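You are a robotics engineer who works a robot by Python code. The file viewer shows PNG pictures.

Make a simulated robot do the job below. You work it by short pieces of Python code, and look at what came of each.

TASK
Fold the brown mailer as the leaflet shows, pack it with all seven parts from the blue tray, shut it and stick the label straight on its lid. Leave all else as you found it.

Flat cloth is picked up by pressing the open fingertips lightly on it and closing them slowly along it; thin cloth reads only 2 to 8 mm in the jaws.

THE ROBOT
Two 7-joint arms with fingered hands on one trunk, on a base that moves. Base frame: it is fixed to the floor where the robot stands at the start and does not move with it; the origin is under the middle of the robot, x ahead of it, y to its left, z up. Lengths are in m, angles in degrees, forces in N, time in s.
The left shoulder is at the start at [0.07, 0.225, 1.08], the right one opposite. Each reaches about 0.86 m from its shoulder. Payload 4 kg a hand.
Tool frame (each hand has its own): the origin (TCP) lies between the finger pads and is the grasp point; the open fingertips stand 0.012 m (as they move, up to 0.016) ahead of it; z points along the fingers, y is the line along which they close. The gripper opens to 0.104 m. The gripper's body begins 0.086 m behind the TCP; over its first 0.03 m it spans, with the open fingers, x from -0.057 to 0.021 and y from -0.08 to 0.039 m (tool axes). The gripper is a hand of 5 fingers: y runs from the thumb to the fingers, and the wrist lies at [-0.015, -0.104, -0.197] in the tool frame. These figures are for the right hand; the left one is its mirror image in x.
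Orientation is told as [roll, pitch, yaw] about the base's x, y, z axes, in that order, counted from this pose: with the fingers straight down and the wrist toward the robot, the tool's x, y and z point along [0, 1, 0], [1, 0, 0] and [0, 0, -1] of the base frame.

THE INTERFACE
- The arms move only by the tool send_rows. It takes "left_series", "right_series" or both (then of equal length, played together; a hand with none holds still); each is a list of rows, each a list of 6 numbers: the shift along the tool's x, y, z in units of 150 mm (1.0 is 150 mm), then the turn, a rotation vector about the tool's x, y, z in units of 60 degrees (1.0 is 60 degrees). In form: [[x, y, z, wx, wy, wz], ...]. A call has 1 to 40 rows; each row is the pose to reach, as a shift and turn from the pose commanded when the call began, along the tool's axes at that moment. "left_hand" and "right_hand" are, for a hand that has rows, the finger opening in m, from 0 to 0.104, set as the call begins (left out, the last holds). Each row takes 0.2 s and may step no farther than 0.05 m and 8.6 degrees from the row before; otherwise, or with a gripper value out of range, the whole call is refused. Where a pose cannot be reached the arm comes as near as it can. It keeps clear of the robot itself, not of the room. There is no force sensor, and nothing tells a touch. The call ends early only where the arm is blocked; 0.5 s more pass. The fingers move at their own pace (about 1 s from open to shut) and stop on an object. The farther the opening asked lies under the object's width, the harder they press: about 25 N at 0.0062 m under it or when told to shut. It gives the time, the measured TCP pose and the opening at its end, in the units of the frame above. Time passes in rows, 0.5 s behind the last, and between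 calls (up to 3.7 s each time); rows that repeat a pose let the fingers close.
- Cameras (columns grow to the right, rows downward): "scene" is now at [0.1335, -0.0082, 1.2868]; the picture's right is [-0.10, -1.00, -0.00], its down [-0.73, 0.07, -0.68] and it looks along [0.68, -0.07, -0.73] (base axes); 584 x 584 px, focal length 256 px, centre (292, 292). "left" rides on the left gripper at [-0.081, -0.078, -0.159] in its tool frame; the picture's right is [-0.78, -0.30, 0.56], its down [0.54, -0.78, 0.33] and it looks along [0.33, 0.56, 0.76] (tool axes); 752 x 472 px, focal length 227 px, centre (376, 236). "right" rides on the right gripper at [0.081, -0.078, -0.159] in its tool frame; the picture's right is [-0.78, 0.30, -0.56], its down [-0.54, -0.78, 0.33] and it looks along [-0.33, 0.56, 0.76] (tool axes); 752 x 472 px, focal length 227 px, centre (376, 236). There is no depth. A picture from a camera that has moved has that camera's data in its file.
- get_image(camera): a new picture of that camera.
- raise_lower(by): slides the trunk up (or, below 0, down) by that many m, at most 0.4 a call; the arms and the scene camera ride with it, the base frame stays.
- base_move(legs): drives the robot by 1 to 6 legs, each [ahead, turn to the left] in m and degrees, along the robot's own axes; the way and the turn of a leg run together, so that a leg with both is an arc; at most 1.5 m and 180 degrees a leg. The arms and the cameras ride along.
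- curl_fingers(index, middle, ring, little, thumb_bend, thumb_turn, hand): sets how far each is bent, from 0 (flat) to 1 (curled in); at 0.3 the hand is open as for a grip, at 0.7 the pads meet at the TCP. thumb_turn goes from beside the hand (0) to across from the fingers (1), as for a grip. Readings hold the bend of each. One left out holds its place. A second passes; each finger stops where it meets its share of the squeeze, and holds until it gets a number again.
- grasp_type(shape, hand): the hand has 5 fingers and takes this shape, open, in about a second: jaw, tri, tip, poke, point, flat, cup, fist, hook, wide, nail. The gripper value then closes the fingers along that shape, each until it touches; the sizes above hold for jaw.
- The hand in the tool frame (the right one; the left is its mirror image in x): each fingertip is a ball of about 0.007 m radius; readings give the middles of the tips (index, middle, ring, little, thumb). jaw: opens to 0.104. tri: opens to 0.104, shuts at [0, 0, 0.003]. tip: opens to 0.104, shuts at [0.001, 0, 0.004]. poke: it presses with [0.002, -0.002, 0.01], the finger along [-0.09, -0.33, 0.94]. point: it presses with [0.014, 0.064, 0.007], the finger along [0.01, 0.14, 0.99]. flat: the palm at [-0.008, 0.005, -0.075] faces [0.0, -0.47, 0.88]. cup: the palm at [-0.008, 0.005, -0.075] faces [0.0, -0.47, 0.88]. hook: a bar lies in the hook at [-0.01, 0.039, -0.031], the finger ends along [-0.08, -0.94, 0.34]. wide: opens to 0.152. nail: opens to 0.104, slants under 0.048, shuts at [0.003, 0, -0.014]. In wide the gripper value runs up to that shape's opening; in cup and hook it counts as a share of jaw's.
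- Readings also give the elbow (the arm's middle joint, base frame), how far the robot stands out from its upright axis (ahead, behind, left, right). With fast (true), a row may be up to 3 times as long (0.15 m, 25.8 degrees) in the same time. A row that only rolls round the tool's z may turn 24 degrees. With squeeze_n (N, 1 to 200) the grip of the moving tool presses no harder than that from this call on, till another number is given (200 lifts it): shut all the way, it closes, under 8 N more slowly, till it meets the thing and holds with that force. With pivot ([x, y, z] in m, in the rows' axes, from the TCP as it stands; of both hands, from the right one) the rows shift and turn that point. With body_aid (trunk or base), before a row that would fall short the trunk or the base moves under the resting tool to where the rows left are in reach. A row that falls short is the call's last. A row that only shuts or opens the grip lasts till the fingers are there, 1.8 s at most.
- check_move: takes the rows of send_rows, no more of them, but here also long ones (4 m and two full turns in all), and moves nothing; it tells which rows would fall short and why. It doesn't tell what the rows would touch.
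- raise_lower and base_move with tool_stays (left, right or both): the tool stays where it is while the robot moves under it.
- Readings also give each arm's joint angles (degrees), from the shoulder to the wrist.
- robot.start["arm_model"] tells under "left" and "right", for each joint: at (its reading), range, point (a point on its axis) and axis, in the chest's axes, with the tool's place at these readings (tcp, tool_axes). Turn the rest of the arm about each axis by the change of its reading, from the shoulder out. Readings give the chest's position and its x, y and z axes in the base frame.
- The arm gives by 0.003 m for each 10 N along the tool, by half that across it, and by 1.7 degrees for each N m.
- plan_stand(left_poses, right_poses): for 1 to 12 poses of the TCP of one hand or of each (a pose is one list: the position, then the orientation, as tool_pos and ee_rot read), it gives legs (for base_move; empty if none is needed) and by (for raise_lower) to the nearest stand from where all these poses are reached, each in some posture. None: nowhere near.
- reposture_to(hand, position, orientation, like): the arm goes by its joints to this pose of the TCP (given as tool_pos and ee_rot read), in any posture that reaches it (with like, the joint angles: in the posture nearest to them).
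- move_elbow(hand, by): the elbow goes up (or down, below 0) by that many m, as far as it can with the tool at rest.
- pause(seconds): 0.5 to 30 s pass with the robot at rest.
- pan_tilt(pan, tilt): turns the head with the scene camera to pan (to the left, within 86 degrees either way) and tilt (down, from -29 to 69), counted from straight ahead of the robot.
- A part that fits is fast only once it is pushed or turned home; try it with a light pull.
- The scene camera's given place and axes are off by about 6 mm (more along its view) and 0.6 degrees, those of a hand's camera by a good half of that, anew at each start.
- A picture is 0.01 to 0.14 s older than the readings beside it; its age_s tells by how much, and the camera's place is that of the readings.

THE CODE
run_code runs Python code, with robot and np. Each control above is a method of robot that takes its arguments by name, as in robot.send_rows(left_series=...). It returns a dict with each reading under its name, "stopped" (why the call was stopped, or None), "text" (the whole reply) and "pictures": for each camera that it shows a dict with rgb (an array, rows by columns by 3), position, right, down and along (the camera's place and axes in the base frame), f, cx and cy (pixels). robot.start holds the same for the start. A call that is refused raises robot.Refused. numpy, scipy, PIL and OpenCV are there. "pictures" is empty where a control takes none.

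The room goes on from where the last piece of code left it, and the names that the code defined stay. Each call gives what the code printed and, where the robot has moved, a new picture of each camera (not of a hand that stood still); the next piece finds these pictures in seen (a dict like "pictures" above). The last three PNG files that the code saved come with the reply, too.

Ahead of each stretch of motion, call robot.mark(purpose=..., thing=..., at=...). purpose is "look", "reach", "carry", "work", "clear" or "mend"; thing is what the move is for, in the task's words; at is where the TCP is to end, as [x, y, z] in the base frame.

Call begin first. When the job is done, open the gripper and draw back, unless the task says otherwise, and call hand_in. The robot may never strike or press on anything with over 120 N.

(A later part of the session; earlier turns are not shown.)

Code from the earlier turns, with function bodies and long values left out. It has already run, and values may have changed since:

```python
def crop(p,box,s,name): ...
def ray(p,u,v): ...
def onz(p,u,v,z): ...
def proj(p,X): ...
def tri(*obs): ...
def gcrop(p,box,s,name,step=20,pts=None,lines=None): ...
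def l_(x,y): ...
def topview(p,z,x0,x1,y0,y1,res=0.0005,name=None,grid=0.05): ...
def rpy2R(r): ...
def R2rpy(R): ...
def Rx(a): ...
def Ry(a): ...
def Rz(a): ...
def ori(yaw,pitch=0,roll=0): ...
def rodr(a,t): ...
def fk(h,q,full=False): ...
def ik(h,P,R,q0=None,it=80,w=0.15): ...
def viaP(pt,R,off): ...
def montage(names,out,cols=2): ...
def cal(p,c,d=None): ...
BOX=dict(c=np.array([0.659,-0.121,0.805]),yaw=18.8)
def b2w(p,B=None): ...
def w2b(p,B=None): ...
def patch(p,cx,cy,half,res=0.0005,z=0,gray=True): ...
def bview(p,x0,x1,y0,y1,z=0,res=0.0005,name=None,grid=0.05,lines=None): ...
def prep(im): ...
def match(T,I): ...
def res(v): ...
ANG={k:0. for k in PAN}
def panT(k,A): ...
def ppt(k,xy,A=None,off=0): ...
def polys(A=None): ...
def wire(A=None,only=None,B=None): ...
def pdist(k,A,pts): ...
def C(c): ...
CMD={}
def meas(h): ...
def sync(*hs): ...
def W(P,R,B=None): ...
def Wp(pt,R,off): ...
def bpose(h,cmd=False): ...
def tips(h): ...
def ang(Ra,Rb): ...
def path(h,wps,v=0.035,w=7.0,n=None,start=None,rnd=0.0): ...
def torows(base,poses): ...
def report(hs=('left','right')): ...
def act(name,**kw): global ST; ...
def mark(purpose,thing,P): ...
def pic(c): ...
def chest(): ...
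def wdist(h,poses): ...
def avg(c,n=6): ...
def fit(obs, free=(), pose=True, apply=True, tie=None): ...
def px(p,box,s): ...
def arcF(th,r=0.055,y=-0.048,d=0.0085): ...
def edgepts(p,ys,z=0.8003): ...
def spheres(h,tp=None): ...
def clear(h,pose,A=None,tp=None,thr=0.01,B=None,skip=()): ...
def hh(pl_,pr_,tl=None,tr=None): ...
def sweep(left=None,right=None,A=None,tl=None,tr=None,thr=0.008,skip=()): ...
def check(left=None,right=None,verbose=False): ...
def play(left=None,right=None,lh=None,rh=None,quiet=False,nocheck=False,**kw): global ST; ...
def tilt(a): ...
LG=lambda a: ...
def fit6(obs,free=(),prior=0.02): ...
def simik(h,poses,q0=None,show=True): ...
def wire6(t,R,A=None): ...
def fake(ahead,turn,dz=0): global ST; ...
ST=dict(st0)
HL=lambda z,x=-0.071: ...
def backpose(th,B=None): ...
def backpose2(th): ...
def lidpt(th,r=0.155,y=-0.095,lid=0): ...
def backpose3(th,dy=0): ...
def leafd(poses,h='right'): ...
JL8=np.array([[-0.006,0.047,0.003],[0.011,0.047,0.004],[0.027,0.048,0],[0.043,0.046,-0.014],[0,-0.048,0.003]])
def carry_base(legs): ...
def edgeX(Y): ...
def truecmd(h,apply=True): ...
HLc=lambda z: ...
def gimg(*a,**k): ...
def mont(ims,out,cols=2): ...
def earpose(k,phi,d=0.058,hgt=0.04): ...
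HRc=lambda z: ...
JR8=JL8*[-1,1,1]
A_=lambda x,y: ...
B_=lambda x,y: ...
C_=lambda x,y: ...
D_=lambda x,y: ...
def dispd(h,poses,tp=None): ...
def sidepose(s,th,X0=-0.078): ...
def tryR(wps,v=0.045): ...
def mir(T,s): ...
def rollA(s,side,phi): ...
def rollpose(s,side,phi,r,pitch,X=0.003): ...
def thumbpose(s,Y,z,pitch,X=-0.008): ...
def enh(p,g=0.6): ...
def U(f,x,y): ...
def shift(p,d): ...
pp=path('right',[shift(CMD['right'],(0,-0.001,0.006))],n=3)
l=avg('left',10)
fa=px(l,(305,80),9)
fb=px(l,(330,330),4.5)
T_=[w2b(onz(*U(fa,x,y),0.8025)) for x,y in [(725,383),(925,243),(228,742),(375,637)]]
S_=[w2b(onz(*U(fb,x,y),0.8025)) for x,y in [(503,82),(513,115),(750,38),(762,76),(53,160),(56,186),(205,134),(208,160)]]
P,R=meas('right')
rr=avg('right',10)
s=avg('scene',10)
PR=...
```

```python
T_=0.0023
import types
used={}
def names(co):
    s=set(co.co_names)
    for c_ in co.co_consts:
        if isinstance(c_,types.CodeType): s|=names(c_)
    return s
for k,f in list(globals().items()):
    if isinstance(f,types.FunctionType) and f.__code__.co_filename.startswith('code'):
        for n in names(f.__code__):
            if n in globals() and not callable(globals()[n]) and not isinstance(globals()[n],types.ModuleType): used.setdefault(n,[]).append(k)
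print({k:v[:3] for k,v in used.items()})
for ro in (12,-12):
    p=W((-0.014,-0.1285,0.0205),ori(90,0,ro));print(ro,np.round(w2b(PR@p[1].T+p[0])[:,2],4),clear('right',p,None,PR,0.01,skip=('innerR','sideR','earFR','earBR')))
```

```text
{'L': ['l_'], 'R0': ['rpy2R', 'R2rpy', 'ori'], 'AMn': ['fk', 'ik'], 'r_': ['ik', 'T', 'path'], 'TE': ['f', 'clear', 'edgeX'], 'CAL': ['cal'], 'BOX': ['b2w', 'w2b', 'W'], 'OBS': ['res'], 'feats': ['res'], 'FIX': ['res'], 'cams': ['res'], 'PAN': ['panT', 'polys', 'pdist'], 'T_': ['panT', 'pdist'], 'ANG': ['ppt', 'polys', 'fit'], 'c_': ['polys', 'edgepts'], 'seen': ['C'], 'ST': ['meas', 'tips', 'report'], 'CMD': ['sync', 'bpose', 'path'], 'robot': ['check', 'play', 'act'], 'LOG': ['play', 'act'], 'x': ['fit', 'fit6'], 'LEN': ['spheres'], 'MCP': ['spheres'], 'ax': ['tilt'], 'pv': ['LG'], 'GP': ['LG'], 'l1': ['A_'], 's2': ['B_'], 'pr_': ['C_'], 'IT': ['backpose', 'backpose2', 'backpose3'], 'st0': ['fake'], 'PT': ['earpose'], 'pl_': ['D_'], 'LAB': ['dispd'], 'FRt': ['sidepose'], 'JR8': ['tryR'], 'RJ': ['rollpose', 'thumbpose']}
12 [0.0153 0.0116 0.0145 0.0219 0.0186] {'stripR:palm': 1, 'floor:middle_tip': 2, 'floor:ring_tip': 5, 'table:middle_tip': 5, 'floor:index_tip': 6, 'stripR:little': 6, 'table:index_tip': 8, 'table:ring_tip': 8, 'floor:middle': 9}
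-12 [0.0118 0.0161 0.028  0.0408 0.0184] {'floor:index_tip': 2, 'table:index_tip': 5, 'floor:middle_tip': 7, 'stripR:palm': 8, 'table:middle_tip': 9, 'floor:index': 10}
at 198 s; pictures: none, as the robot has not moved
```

```python
p=W((-0.010,-0.1275,0.0205),ori(90,-2,6));print(np.round(w2b(PR@p[1].T+p[0]),4),clear('right',p,None,PR,0.01,skip=('innerR','sideR','earFR','earBR')))
p0=W((-0.003,-0.130,0.031),ori(92,7,0))
pp=path('right',[p0],n=1)*2+path('right',[p],n=3,start=p0)
lp=(np.r_[meas('left')[0][:2],0.8003+0.004],CMD['left'][1])
mark("work","right inner panel of the mailer",p[0])
play([lp],pp,rh=0.032)
print(ST['right_bend'],ST['right_fingertips'])
l=avg('left');gcrop(enh(l),(230,0,470,200),4,'a.png',step=50)
act('curl_fingers',index=0.75,middle=0.75,ring=0.75,little=0.75,thumb_bend=0.7,hand='right')
print(ST['time_s'],ST['right_bend'],ST['right_fingertips'],ST['right_finger_gap']);report()
s=avg('scene',10);l=avg('left',10);rr=avg('right')
gcrop(enh(l),(230,0,470,200),5,'b.png',step=50)
gcrop(enh(s),(270,310,330,410),11,'c.png',step=10)
```

```text
[[-0.0192 -0.109   0.0137]
 [-0.0001 -0.1098  0.012 ]
 [ 0.0223 -0.1107  0.0173]
 [ 0.0365 -0.1119  0.0262]
 [-0.0107 -0.1396  0.019 ]] {'floor:middle_tip': 3, 'floor:index_tip': 4, 'table:middle_tip': 5, 'stripR:palm': 7, 'table:index_tip': 7, 'floor:ring_tip': 8, 'floor:middle': 9}
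t 199.5 rows 5
left box [0.0058 0.0602 0.0149] err mm [ 0.  -2.6 10.9] deg 0.4 gap 0.0734 q [30.9, 38.1, -44.0, 103.0, 73.2, -70.9, -43.7]
right box [-0.0103 -0.1286  0.0195] err mm [-0.3 -1.1 -1. ] deg 0.1 gap 0.0333 q [38.9, 37.1, -56.2, 105.1, 75.2, -70.3, -32.0]
[0.57, 0.58, 0.58, 0.57, 0.57, 1.0] [[0.0058, 0.0246, 0.0046], [-0.0101, 0.0228, 0.0036], [-0.0285, 0.0237, 0.0], [-0.0416, 0.0258, -0.0117], [0.0004, -0.0233, 0.0032]]
200.8 [0.72, 0.72, 0.72, 0.73, 0.7, 1.0] [[0.005, 0.0044, 0.0], [-0.0117, 0.0052, -0.0022], [-0.0272, 0.0049, -0.0051], [-0.0405, 0.0028, -0.016], [-0.0004, -0.0143, 0.0049]] 0.0048
left box [0.0057 0.0606 0.015 ] err mm [-0.1 -2.2 11. ] deg 0.4 gap 0.0731 q [31.0, 38.1, -44.0, 103.0, 73.2, -70.9, -43.7]
right box [-0.0106 -0.1267  0.0187] err mm [-0.6  0.8 -1.8] deg 1.0 gap 0.0048 q [39.3, 36.6, -56.5, 104.6, 75.7, -70.9, -32.7]
at 201 s; pictures: scene, right, a.png, b.png, c.png
```

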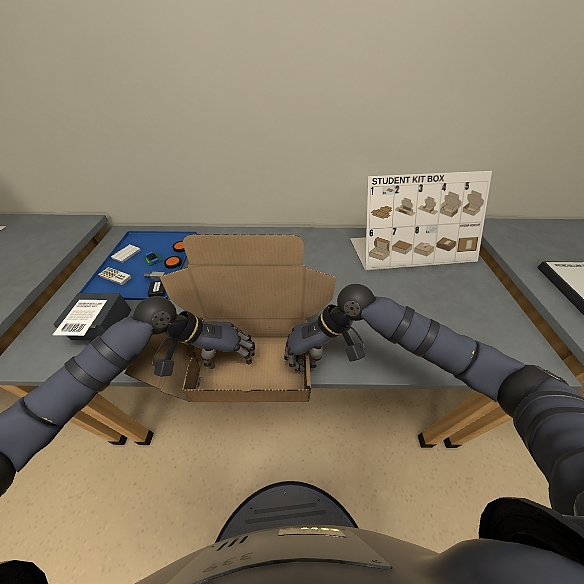

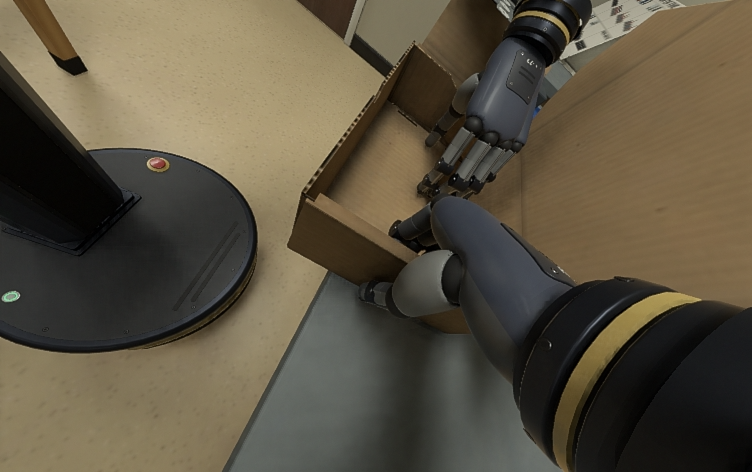

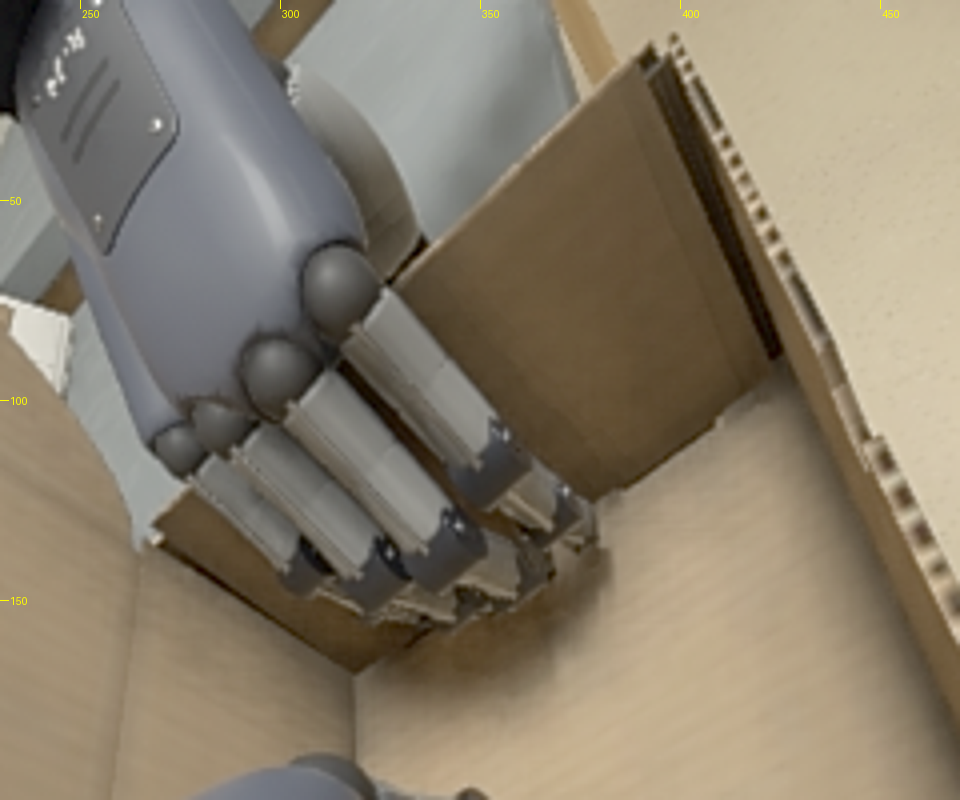

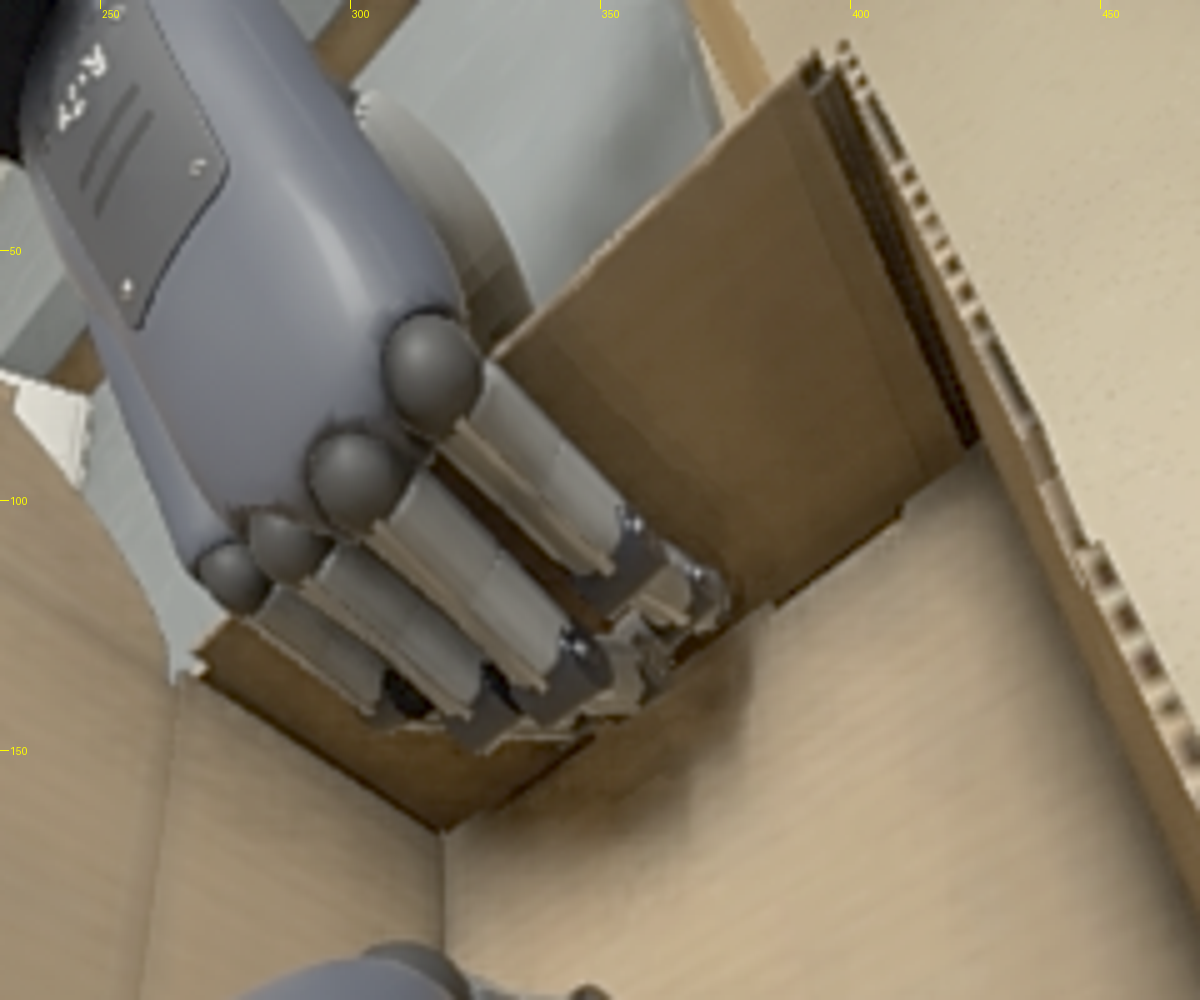

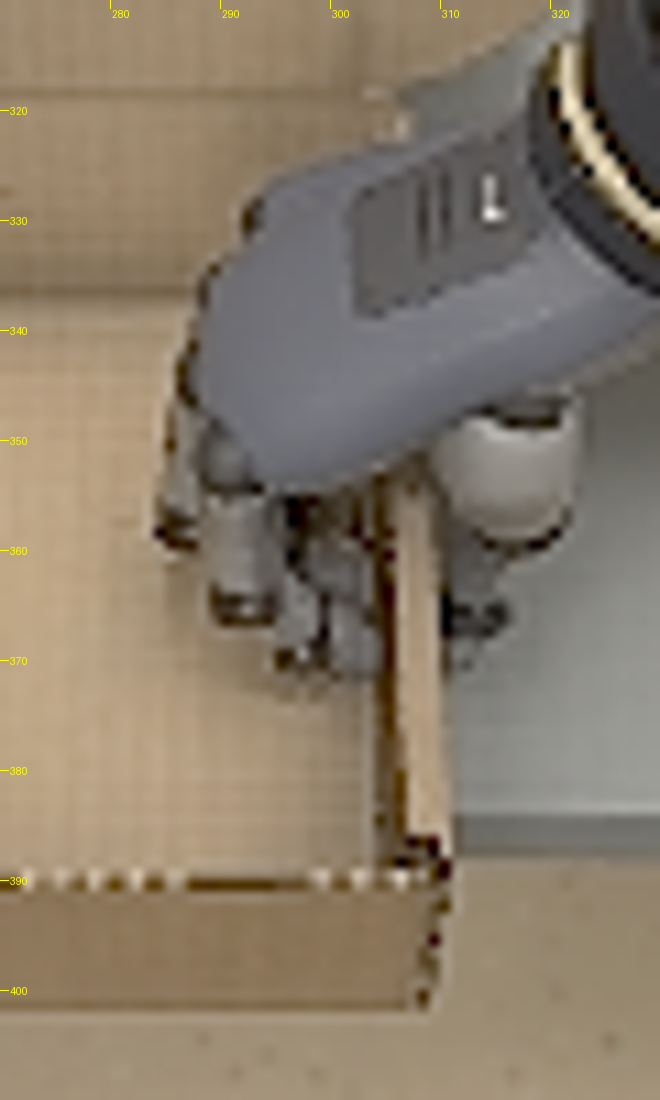

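```python
l=avg('left',16);rr=avg('right',10)
gcrop(enh(l,0.5),(370,75,435,135),16,'a.png',step=10)
gcrop(enh(l,0.5),(305,135,360,175),18,'b.png',step=10)
gcrop(enh(rr),(275,160,375,270),9,'c.png',step=10)
```

```text
at 201 s; pictures: a.png, b.png, c.png
```

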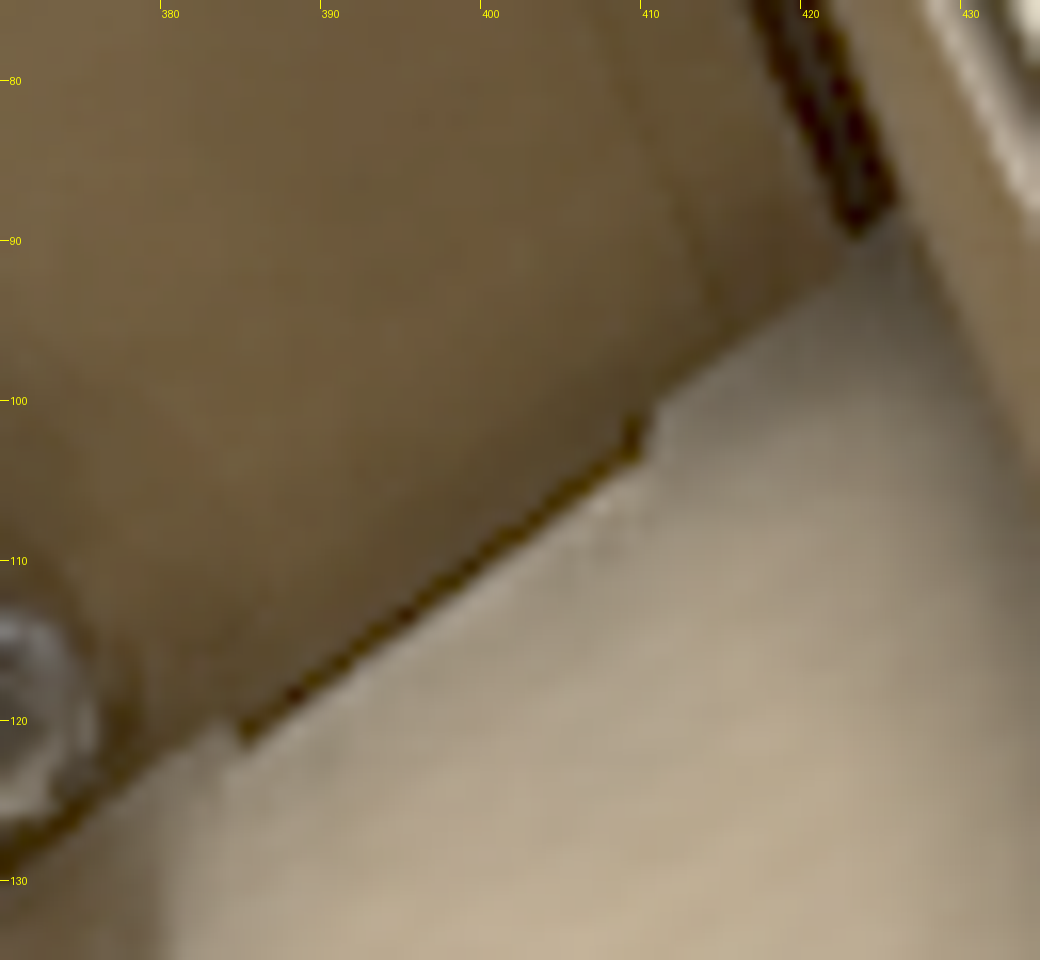

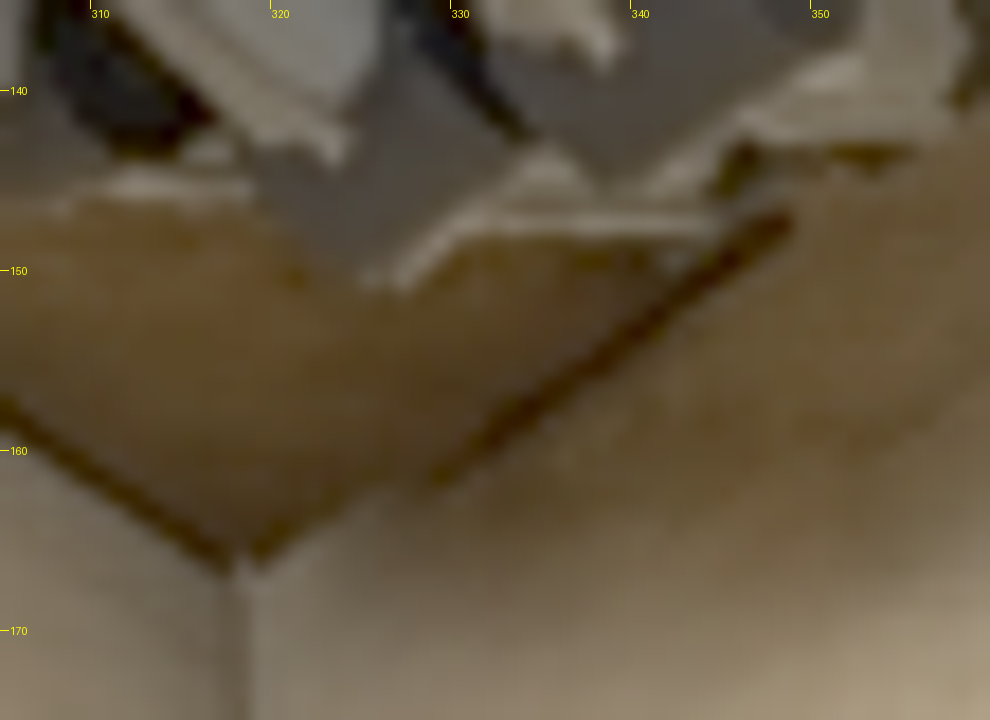

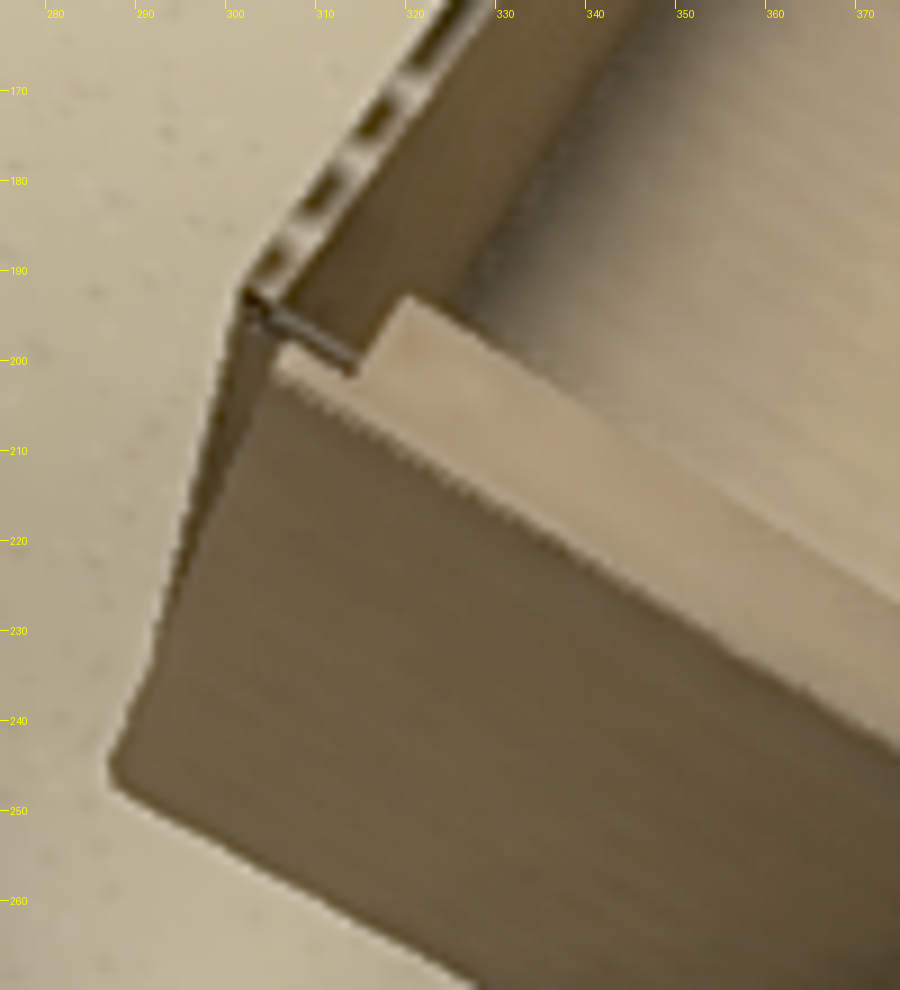

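```python
def tabgap(l,tab,slots):
    Tq=np.array([w2b(onz(l,*x,0.8025)) for x in tab]);Sq=np.array([w2b(onz(l,*x,0.8025)) for x in slots])
    print(np.round(Tq[:,:2],4).tolist(),np.round(Sq[:,:2],4).tolist())
gcrop(enh(l),(330,330,590,400),4.5,'a.png',step=20)
print(np.round([w2b(onz(l,370+x/16,75+y/16,0.8025)) for x,y in [(245,742),(640,455)]],4),np.round([w2b(onz(l,305+x/18,135+y/18,0.8025)) for x,y in [(430,488),(790,225)]],4))
l0=l
pp=path('right',[shift(CMD['right'],(0,0,-0.008))],n=3)
play(right=pp)
print(ST['time_s'],ST['right_bend'],ST['right_fingertips'],ST['right_finger_gap']);report(('left',))
l=avg('left',16);rr=avg('right',10)
gcrop(enh(l,0.5),(370,75,435,135),14,'b.png',step=10)
gcrop(enh(l,0.7),(230,0,470,200),5,'c.png',step=50)
```

```text
[[-0.0281 -0.1322  0.0022]
 [-0.0623 -0.1325  0.0022]] [[ 0.0667 -0.1318  0.0022]
 [ 0.03   -0.1323  0.0022]]
t 201.7 rows 3
right box [-0.0112 -0.1246  0.0181] err mm [-1.2  2.9  5.6] deg 1.1 gap 0.0047 q [39.1, 36.5, -56.5, 104.2, 75.7, -70.4, -33.4]
201.7 [0.72, 0.72, 0.72, 0.74, 0.7, 1.0] [[0.0062, 0.0041, 0.0], [-0.0109, 0.0036, -0.0021], [-0.0269, 0.0039, -0.0049], [-0.0404, 0.0018, -0.0172], [-0.0004, -0.0143, 0.0049]] 0.0047
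left box [0.0054 0.0606 0.015 ] err mm [-0.4 -2.3 11. ] deg 0.4 gap 0.0731 q [30.9, 38.1, -44.0, 102.9, 73.1, -70.8, -43.8]
at 202 s; pictures: scene, a.png, b.png, c.png
```

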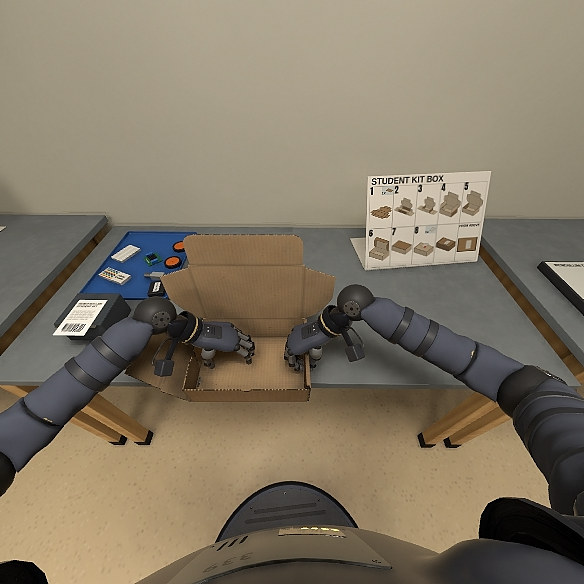

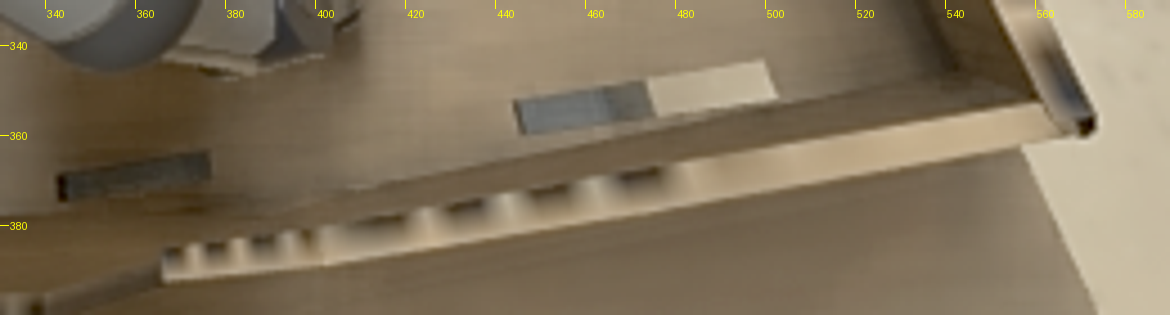

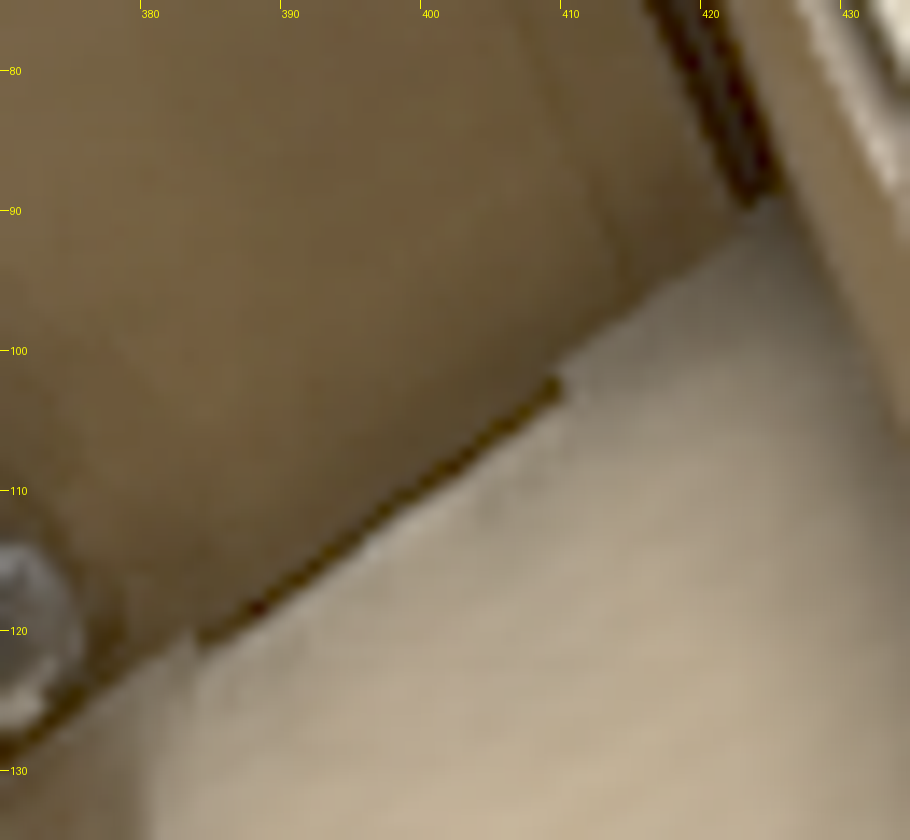

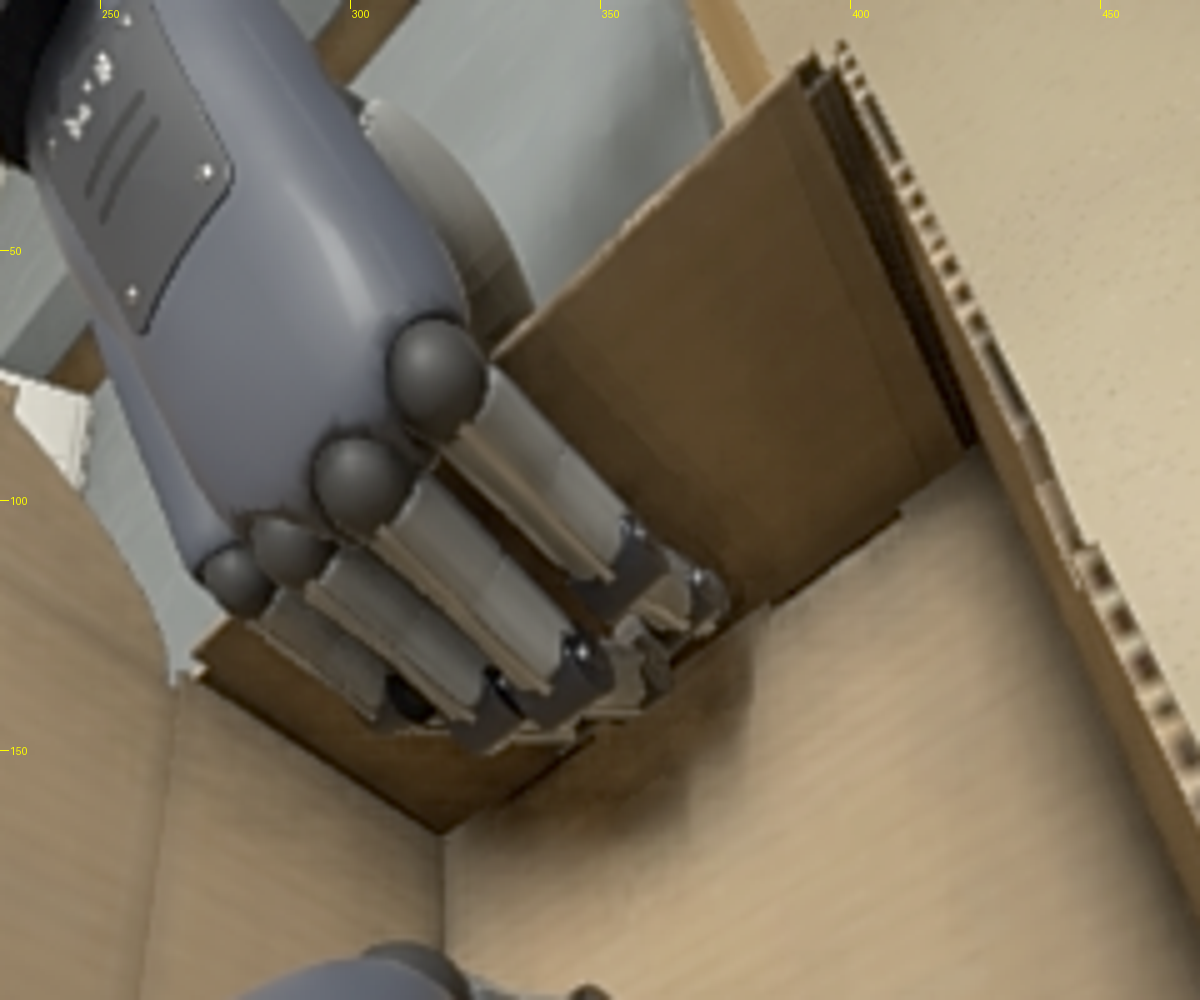

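```python
gcrop(enh(rr),(290,180,335,215),22,'a.png',step=5)
gcrop(enh(l,0.7),(378,2,408,32),26,'b.png',step=5)
fb=px(l0,(330,330),4.5)
print(np.round([w2b(onz(*U(fb,x,y),0.8025)) for x,y in [(513,100),(521,135),(765,62),(778,98),(55,174),(58,202),(209,151),(212,177)]],4))
```

```text
[[-0.0265  0.1209  0.0022]
 [-0.0263  0.1256  0.0022]
 [-0.0627  0.1213  0.0022]
 [-0.0626  0.1258  0.0022]
 [ 0.0661  0.1207  0.0022]
 [ 0.0658  0.1253  0.0022]
 [ 0.0301  0.1211  0.0022]
 [ 0.0301  0.125   0.0022]]
at 202 s; pictures: a.png, b.png
```

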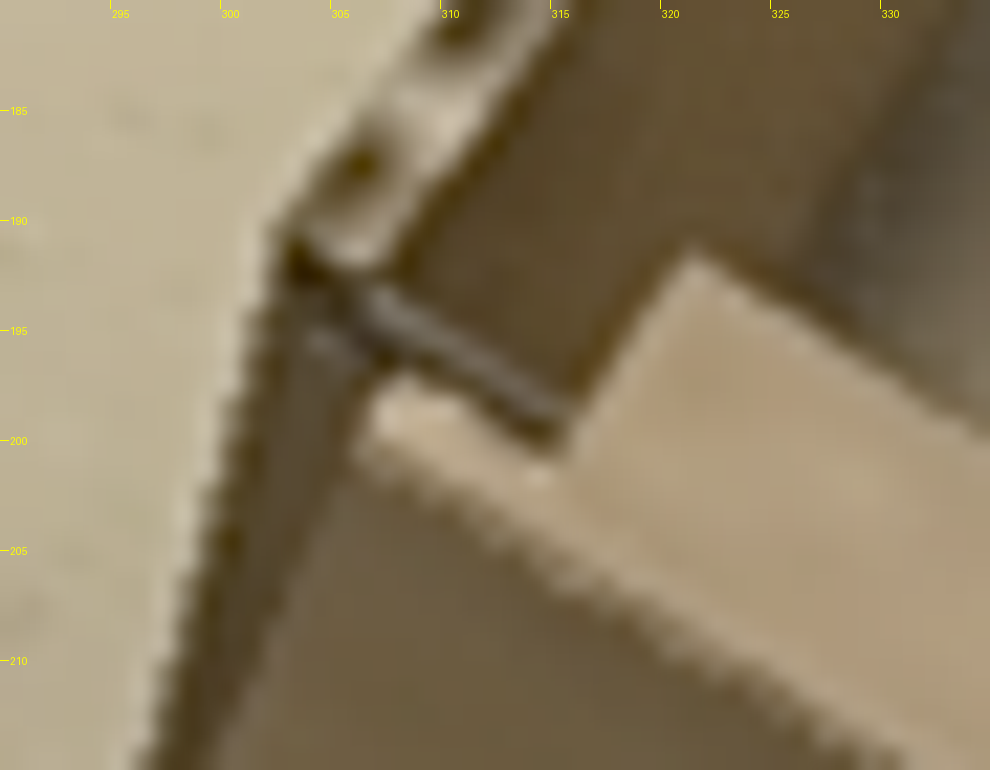

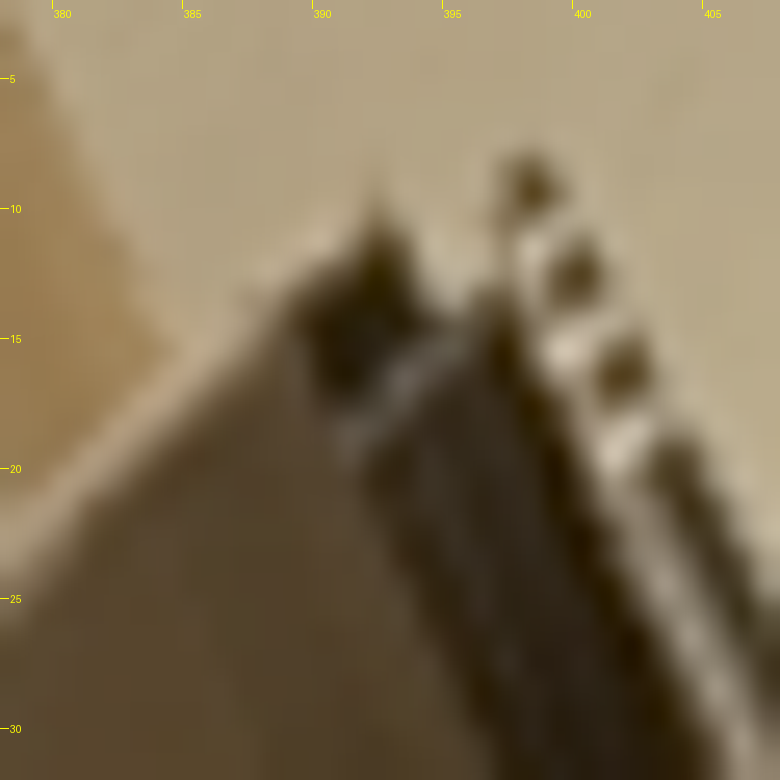

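```python
pp=path('right',[shift(CMD['right'],(0,0,0.010))],n=1);pp+=path('right',[shift(pp[-1],(0,0,0.012))],n=2,start=pp[-1])
mark("clear","right inner panel of the mailer",pp[-1][0])
play(right=pp,rh=0.08)
print(ST['time_s'],ST['right_bend'],ST['right_finger_gap']);report(('left',))
l=avg('left',16);rr=avg('right',10);s=avg('scene',10)
gcrop(enh(l,0.5),(370,75,435,135),14,'a.png',step=10)
gcrop(enh(l,0.7),(230,0,470,200),5,'b.png',step=50)
gcrop(enh(s),(270,310,330,410),11,'c.png',step=10)
```

```text
t 203.4 rows 3
right box [-0.0087 -0.1286  0.034 ] err mm [ 1.3 -1.1 -0.5] deg 0.1 gap 0.08 q [39.8, 37.4, -55.4, 106.2, 76.2, -71.4, -31.1]
203.4 [0.39, 0.39, 0.4, 0.4, 0.4, 0.99] 0.08
left box [0.0059 0.0601 0.0149] err mm [ 0.1 -2.8 10.9] deg 0.4 gap 0.0731 q [30.9, 38.1, -43.9, 103.0, 73.2, -70.8, -43.8]
at 203 s; pictures: scene, right, a.png, b.png, c.png
```

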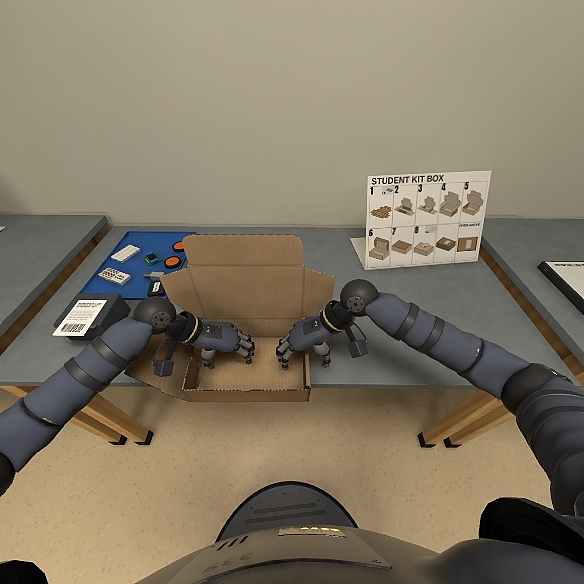

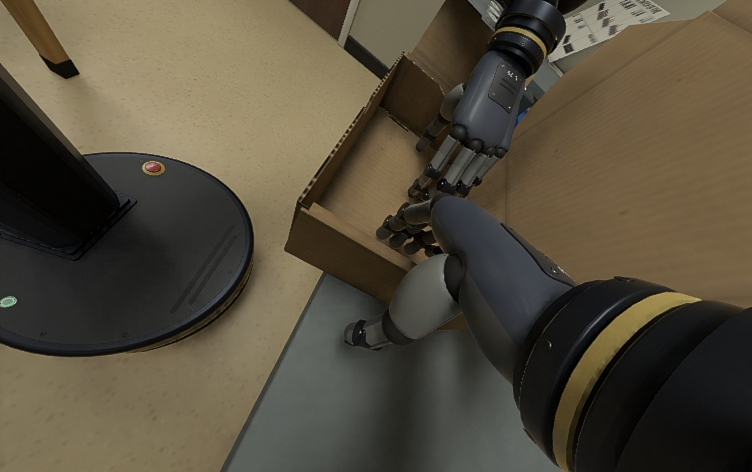

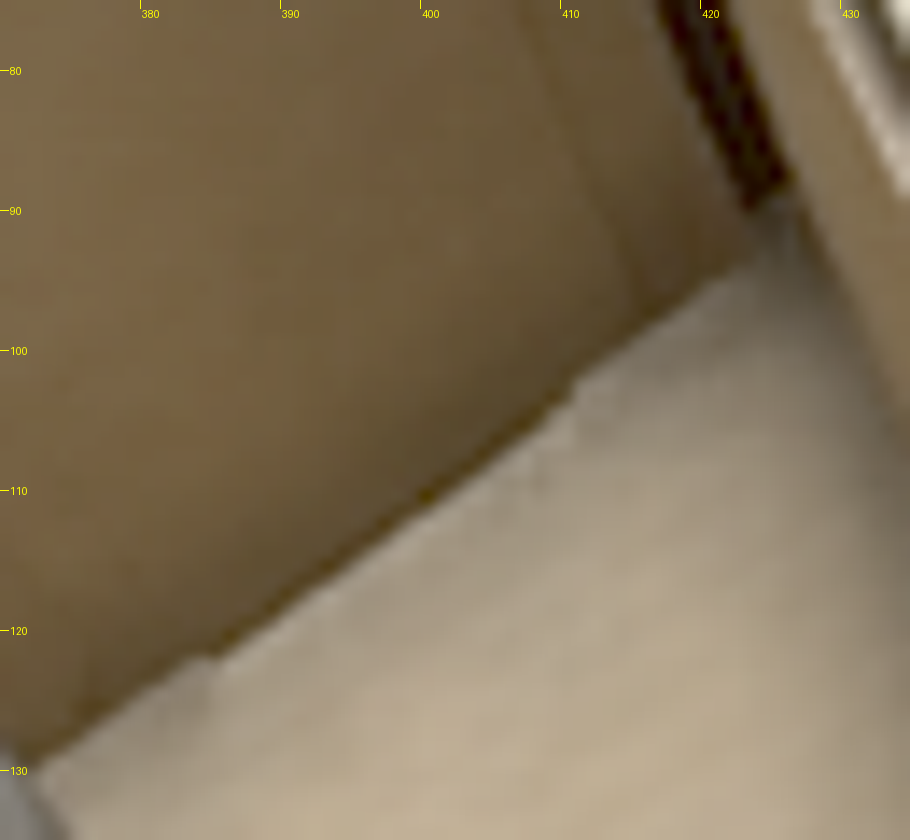

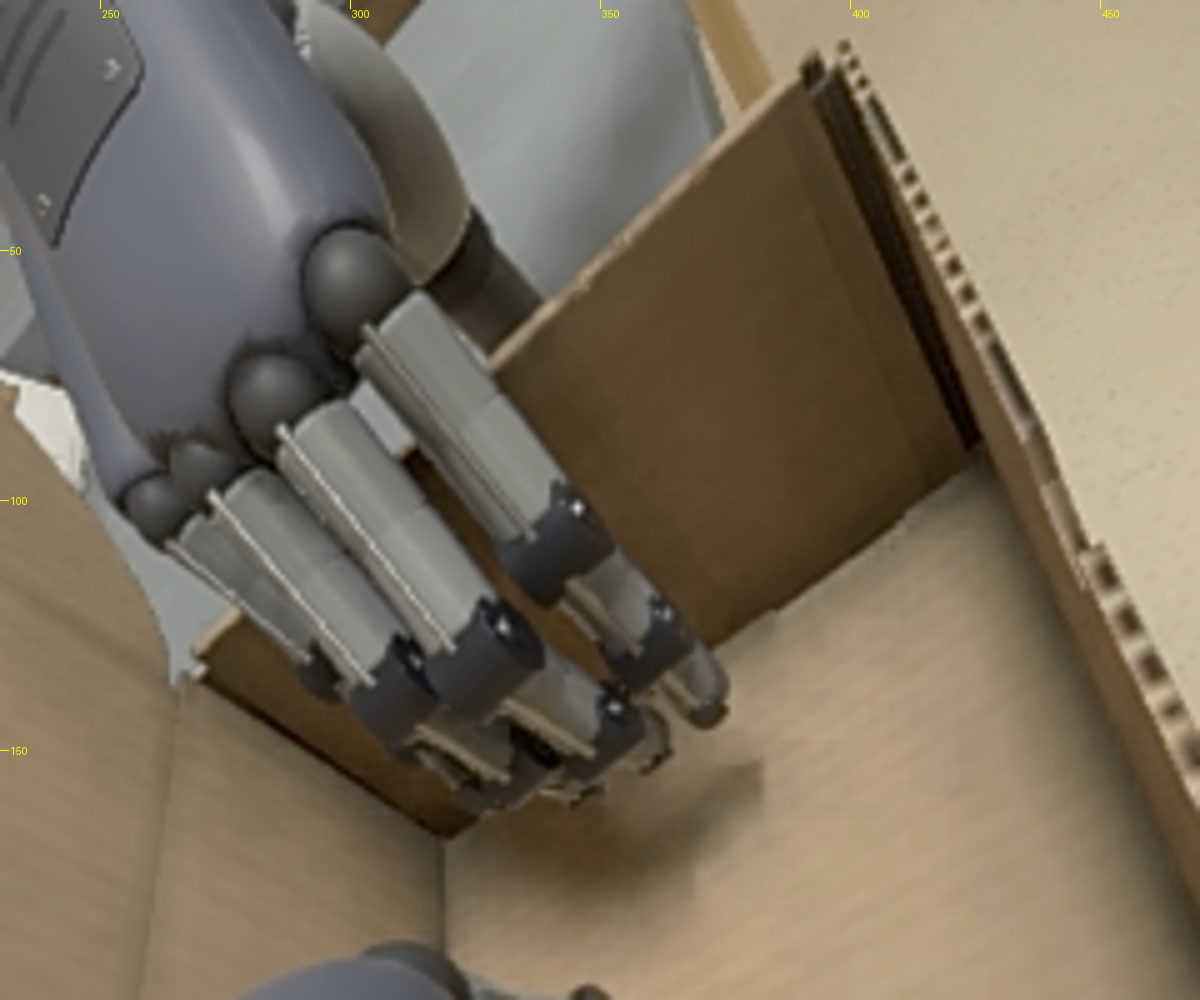

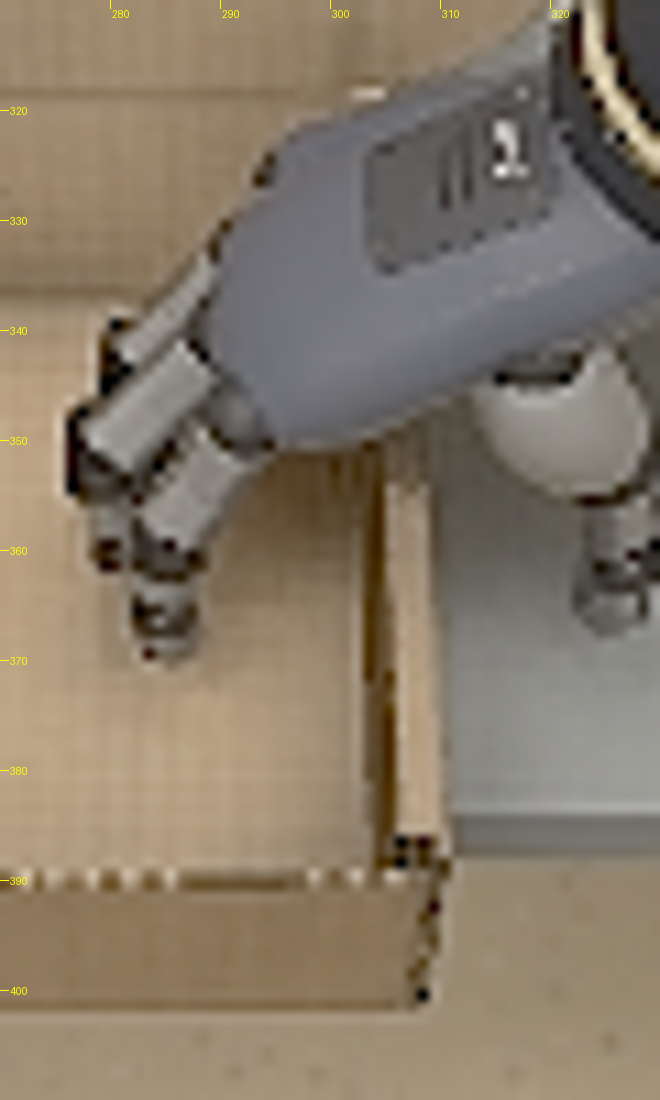

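```python
ANG.update(front=88,back=89,sideR=90,stripR=82,innerR=98,earFR=90,earBR=90,sideL=55)
BOX['c']=b2w((0.001,0.0003,0));BOX['yaw']=10.65
RJ=np.array([[0.006,0.0255,0.0045],[-0.0105,0.025,0.004],[-0.028,0.026,0],[-0.042,0.0275,-0.012],[0,-0.0255,0.003]]);LJ=mir(RJ,1)
SEQL=[(68,5,0.05,46),(80,14,0.056,47),(89,24,0.062,44),(91,41,0.057,35),(91,58,0.046,26),(90,75,0.036,21),(89,92,0.032,18)]
RPL=[rollpose(1,*x) for x in SEQL]
for x,p in zip(SEQL,RPL):
    print(x,'tcp',np.round(w2b(p[0]),3),'thumb',np.round(w2b(p[0]+p[1]@LJ[4]),3),'mid',np.round(w2b(p[0]+p[1]@LJ[1]),3),clear('left',p,rollA(1,*x[:2]),LJ,0.005),hh(p,HRc(0.013),LJ,JR8))
stL=Wp((0.003,0.243,0.105),ori(-90,38),LJ[1]);print(w2b(stL[0]),clear('left',stL,None,LJ,0.02))
l1=path('left',[W((0.005,0.065,0.105),ori(-82,0)),W((0.0,0.15,0.175),ori(-85,8)),W((-0.005,0.285,0.17),ori(-88,24)),stL],v=0.04,rnd=0.8)
r1=path('right',[W((-0.005,-0.125,0.10),ori(88,0,2)),W((0.01,-0.05,0.105),ori(80,0)),HRc(0.03),HRc(0.006)+(0.012,)],v=0.03,rnd=0.6)
print(len(l1),len(r1))
sweep(l1,r1,tl=JL8,tr=JR8,skip=('floor',));print('---');sweep(l1[3:],None,tl=LJ,thr=0.012)
print(dispd('left',l1+RPL,LJ),wdist('left',l1+RPL).round(2))
_=simik('left',l1+RPL)
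```

```text
(68, 5, 0.05, 46) tcp [-0.008  0.206  0.11 ] thumb [-0.008  0.222  0.09 ] mid [0.003 0.186 0.125] {'innerL:middle': -5, 'innerL:ring': -2, 'innerL:index_tip': -1, 'innerL:index': 0, 'innerL:middle_tip': 0, 'innerL:ring_tip': 1} (177, 'middle_tip', 'middle')
(80, 14, 0.056, 47) tcp [-0.008  0.17   0.126] thumb [-0.007  0.185  0.105] mid [0.003 0.15  0.141] {'innerL:index_tip': -1, 'innerL:middle_tip': 0, 'innerL:middle': 2, 'innerL:index': 3, 'innerL:ring_tip': 3, 'innerL:ring': 5} (152, 'middle_tip', 'middle')
(89, 24, 0.062, 44) tcp [-0.008  0.136  0.132] thumb [-0.008  0.153  0.112] mid [0.003 0.116 0.146] {'innerL:index_tip': -1, 'innerL:middle_tip': 0, 'innerL:ring_tip': 3, 'innerL:middle': 4, 'innerL:index': 5} (123, 'middle_tip', 'palm')
(91, 41, 0.057, 35) tcp [-0.007  0.119  0.123] thumb [-0.007  0.138  0.105] mid [0.003 0.096 0.134] {'innerL:index_tip': -1, 'innerL:middle_tip': 0, 'innerL:ring_tip': 4} (101, 'middle_tip', 'palm')
(91, 58, 0.046, 26) tcp [-0.007  0.117  0.109] thumb [-0.007  0.138  0.095] mid [0.003 0.092 0.116] {'innerL:index_tip': 0, 'innerL:middle_tip': 0, 'innerL:ring_tip': 4} (91, 'ring_tip', 'middle')
(90, 75, 0.036, 21) tcp [-0.008  0.12   0.097] thumb [-0.008  0.143  0.085] mid [0.003 0.096 0.102] {'innerL:index_tip': 0, 'innerL:middle_tip': 0, 'sideL:thumb_tip': 4, 'stripL:thumb_tip': 4, 'innerL:ring_tip': 4} (86, 'ring_tip', 'middle')
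(89, 92, 0.032, 18) tcp [-0.007  0.122  0.088] thumb [-0.007  0.145  0.077] mid [0.003 0.097 0.092] {'innerL:index_tip': 0, 'innerL:middle_tip': 0, 'sideL:thumb_tip': 3, 'stripL:thumb_tip': 4, 'innerL:ring_tip': 4} (82, 'ring_tip', 'middle')
[-0.0075  0.2652  0.0928] {'innerL:middle': 10, 'innerL:ring': 13, 'innerL:index': 16}
11 10
8 L {} R {'table:middle_tip': 6, 'table:thumb_tip': 7, 'table:index_tip': 7} 
9 L {} R {'table:middle_tip': -5, 'table:index_tip': -4, 'table:thumb_tip': -4, 'table:ring_tip': -1, 'table:middle': 3, 'table:index': 4, 'table:thumb': 7, 'table:ring': 7} 
10 L {'innerL:middle': -3, 'innerL:ring': -1, 'innerL:ring_tip': 0, 'innerL:index': 1, 'innerL:index_tip': 1, 'innerL:middle_tip': 1, 'innerL:little_tip': 5} R {'table:middle_tip': -5, 'table:index_tip': -4, 'table:thumb_tip': -4, 'table:ring_tip': -1, 'table:middle': 3, 'table:index': 4, 'table:thumb': 7, 'table:ring': 7} 
---
7 L {'innerL:middle': 10} R {} 
0.052 [0.42 0.41 0.4  0.41 0.41 0.43 0.46 0.49 0.51 0.53 0.56 0.54 0.51 0.49 0.47 0.45 0.45 0.45]
[ 34.  40. -44. 105.  76. -74. -42.] err 0 margin 39 elbow [-0.25  0.35  0.19]
[ 39.  41. -44. 108.  80. -77. -39.] err 0 margin 36 elbow [-0.23  0.36  0.21]
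[ 42.  44. -43. 109.  86. -78. -40.] err 0 margin 35 elbow [-0.23  0.37  0.22]
[ 43.  49. -40. 108.  94. -79. -45.] err 0 margin 36 elbow [-0.24  0.39  0.24]
[ 43.  53. -37. 107. 102. -80. -50.] err 0 margin 35 elbow [-0.26  0.41  0.26]
[ 41.  58. -34. 103. 109. -81. -58.] err 0 margin 34 elbow [-0.28  0.42  0.27]
[ 38.  61. -31.  97. 117. -83. -68.] err 0 margin 32 elbow [-0.29  0.43  0.27]
[ 36.  62. -28.  89. 123. -88. -76.] err 0 margin 27 elbow [-0.3   0.43  0.28]
[ 34.  61. -26.  81. 126. -92. -84.] err 0 margin 23 elbow [-0.3   0.43  0.27]
[ 31.  57. -25.  74. 129. -95. -90.] err 0 margin 20 elbow [-0.3   0.42  0.25]
[ 28.  51. -24.  66. 130. -98. -97.] err 0 margin 17 elbow [-0.29  0.4   0.22]
[ 23.  47. -20.  74. 133. -94. -92.] err 0 margin 21 elbow [-0.3   0.38  0.2 ]
[ 21.  45. -17.  81. 132. -90. -87.] err 0 margin 25 elbow [-0.3   0.37  0.18]
[ 21.  43. -18.  88. 127. -85. -82.] err 0 margin 30 elbow [-0.3   0.37  0.18]
[ 23.  44. -21.  94. 119. -81. -76.] err 0 margin 34 elbow [-0.3   0.37  0.18]
[ 26.  46. -26.  97. 111. -79. -72.] err 0 margin 36 elbow [-0.29  0.38  0.19]
[ 27.  47. -28.  98. 107. -79. -70.] err 0 margin 36 elbow [-0.29  0.38  0.2 ]
[ 28.  47. -30.  99. 105. -78. -69.] err 0 margin 37 elbow [-0.28  0.38  0.2 ]
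at 203 s; pictures: none, as the robot has not moved
```

```python
stL=Wp((0.003,0.258,0.108),ori(-90,38),LJ[1]);print(clear('left',stL,None,JL8,0.02))
l1=path('left',[W((0.005,0.065,0.105),ori(-82,0)),W((0.0,0.15,0.175),ori(-85,8)),W((-0.005,0.29,0.172),ori(-88,24)),stL],v=0.04,rnd=0.8)
sweep(l1,None,tl=JL8,skip=('floor',),thr=0.008);print(dispd('left',l1,JL8))
mark("reach","left inner panel of the mailer (right hand takes over the floor)",l1[-1][0])
play(l1,r1)
l=avg('left');rr=avg('right');s=avg('scene')
gcrop(s,(110,290,330,420),5.5,'a.png',step=10,lines=wire())
gcrop(rr,(100,0,600,440),2.2,'b.png',step=50,lines=wire())
```

```text
{'innerL:ring_tip': 11, 'innerL:middle': 11, 'innerL:index_tip': 12, 'innerL:middle_tip': 12, 'innerL:index': 13, 'innerL:ring': 13}
0.052
t 206.1 rows 11
left box [-0.0095  0.2801  0.0943] err mm [-2.  -0.  -1.5] deg 0.5 gap 0.0771 q [27.5, 47.8, -15.6, 63.0, 123.8, -104.4, -95.8]
right box [ 0.0125 -0.0417  0.0126] err mm [2.5 3.3 6.6] deg 0.6 gap 0.0784 q [39.6, 26.2, -60.3, 102.4, 57.0, -63.4, -16.2]
at 206 s; pictures: scene, right, left, a.png, b.png
```

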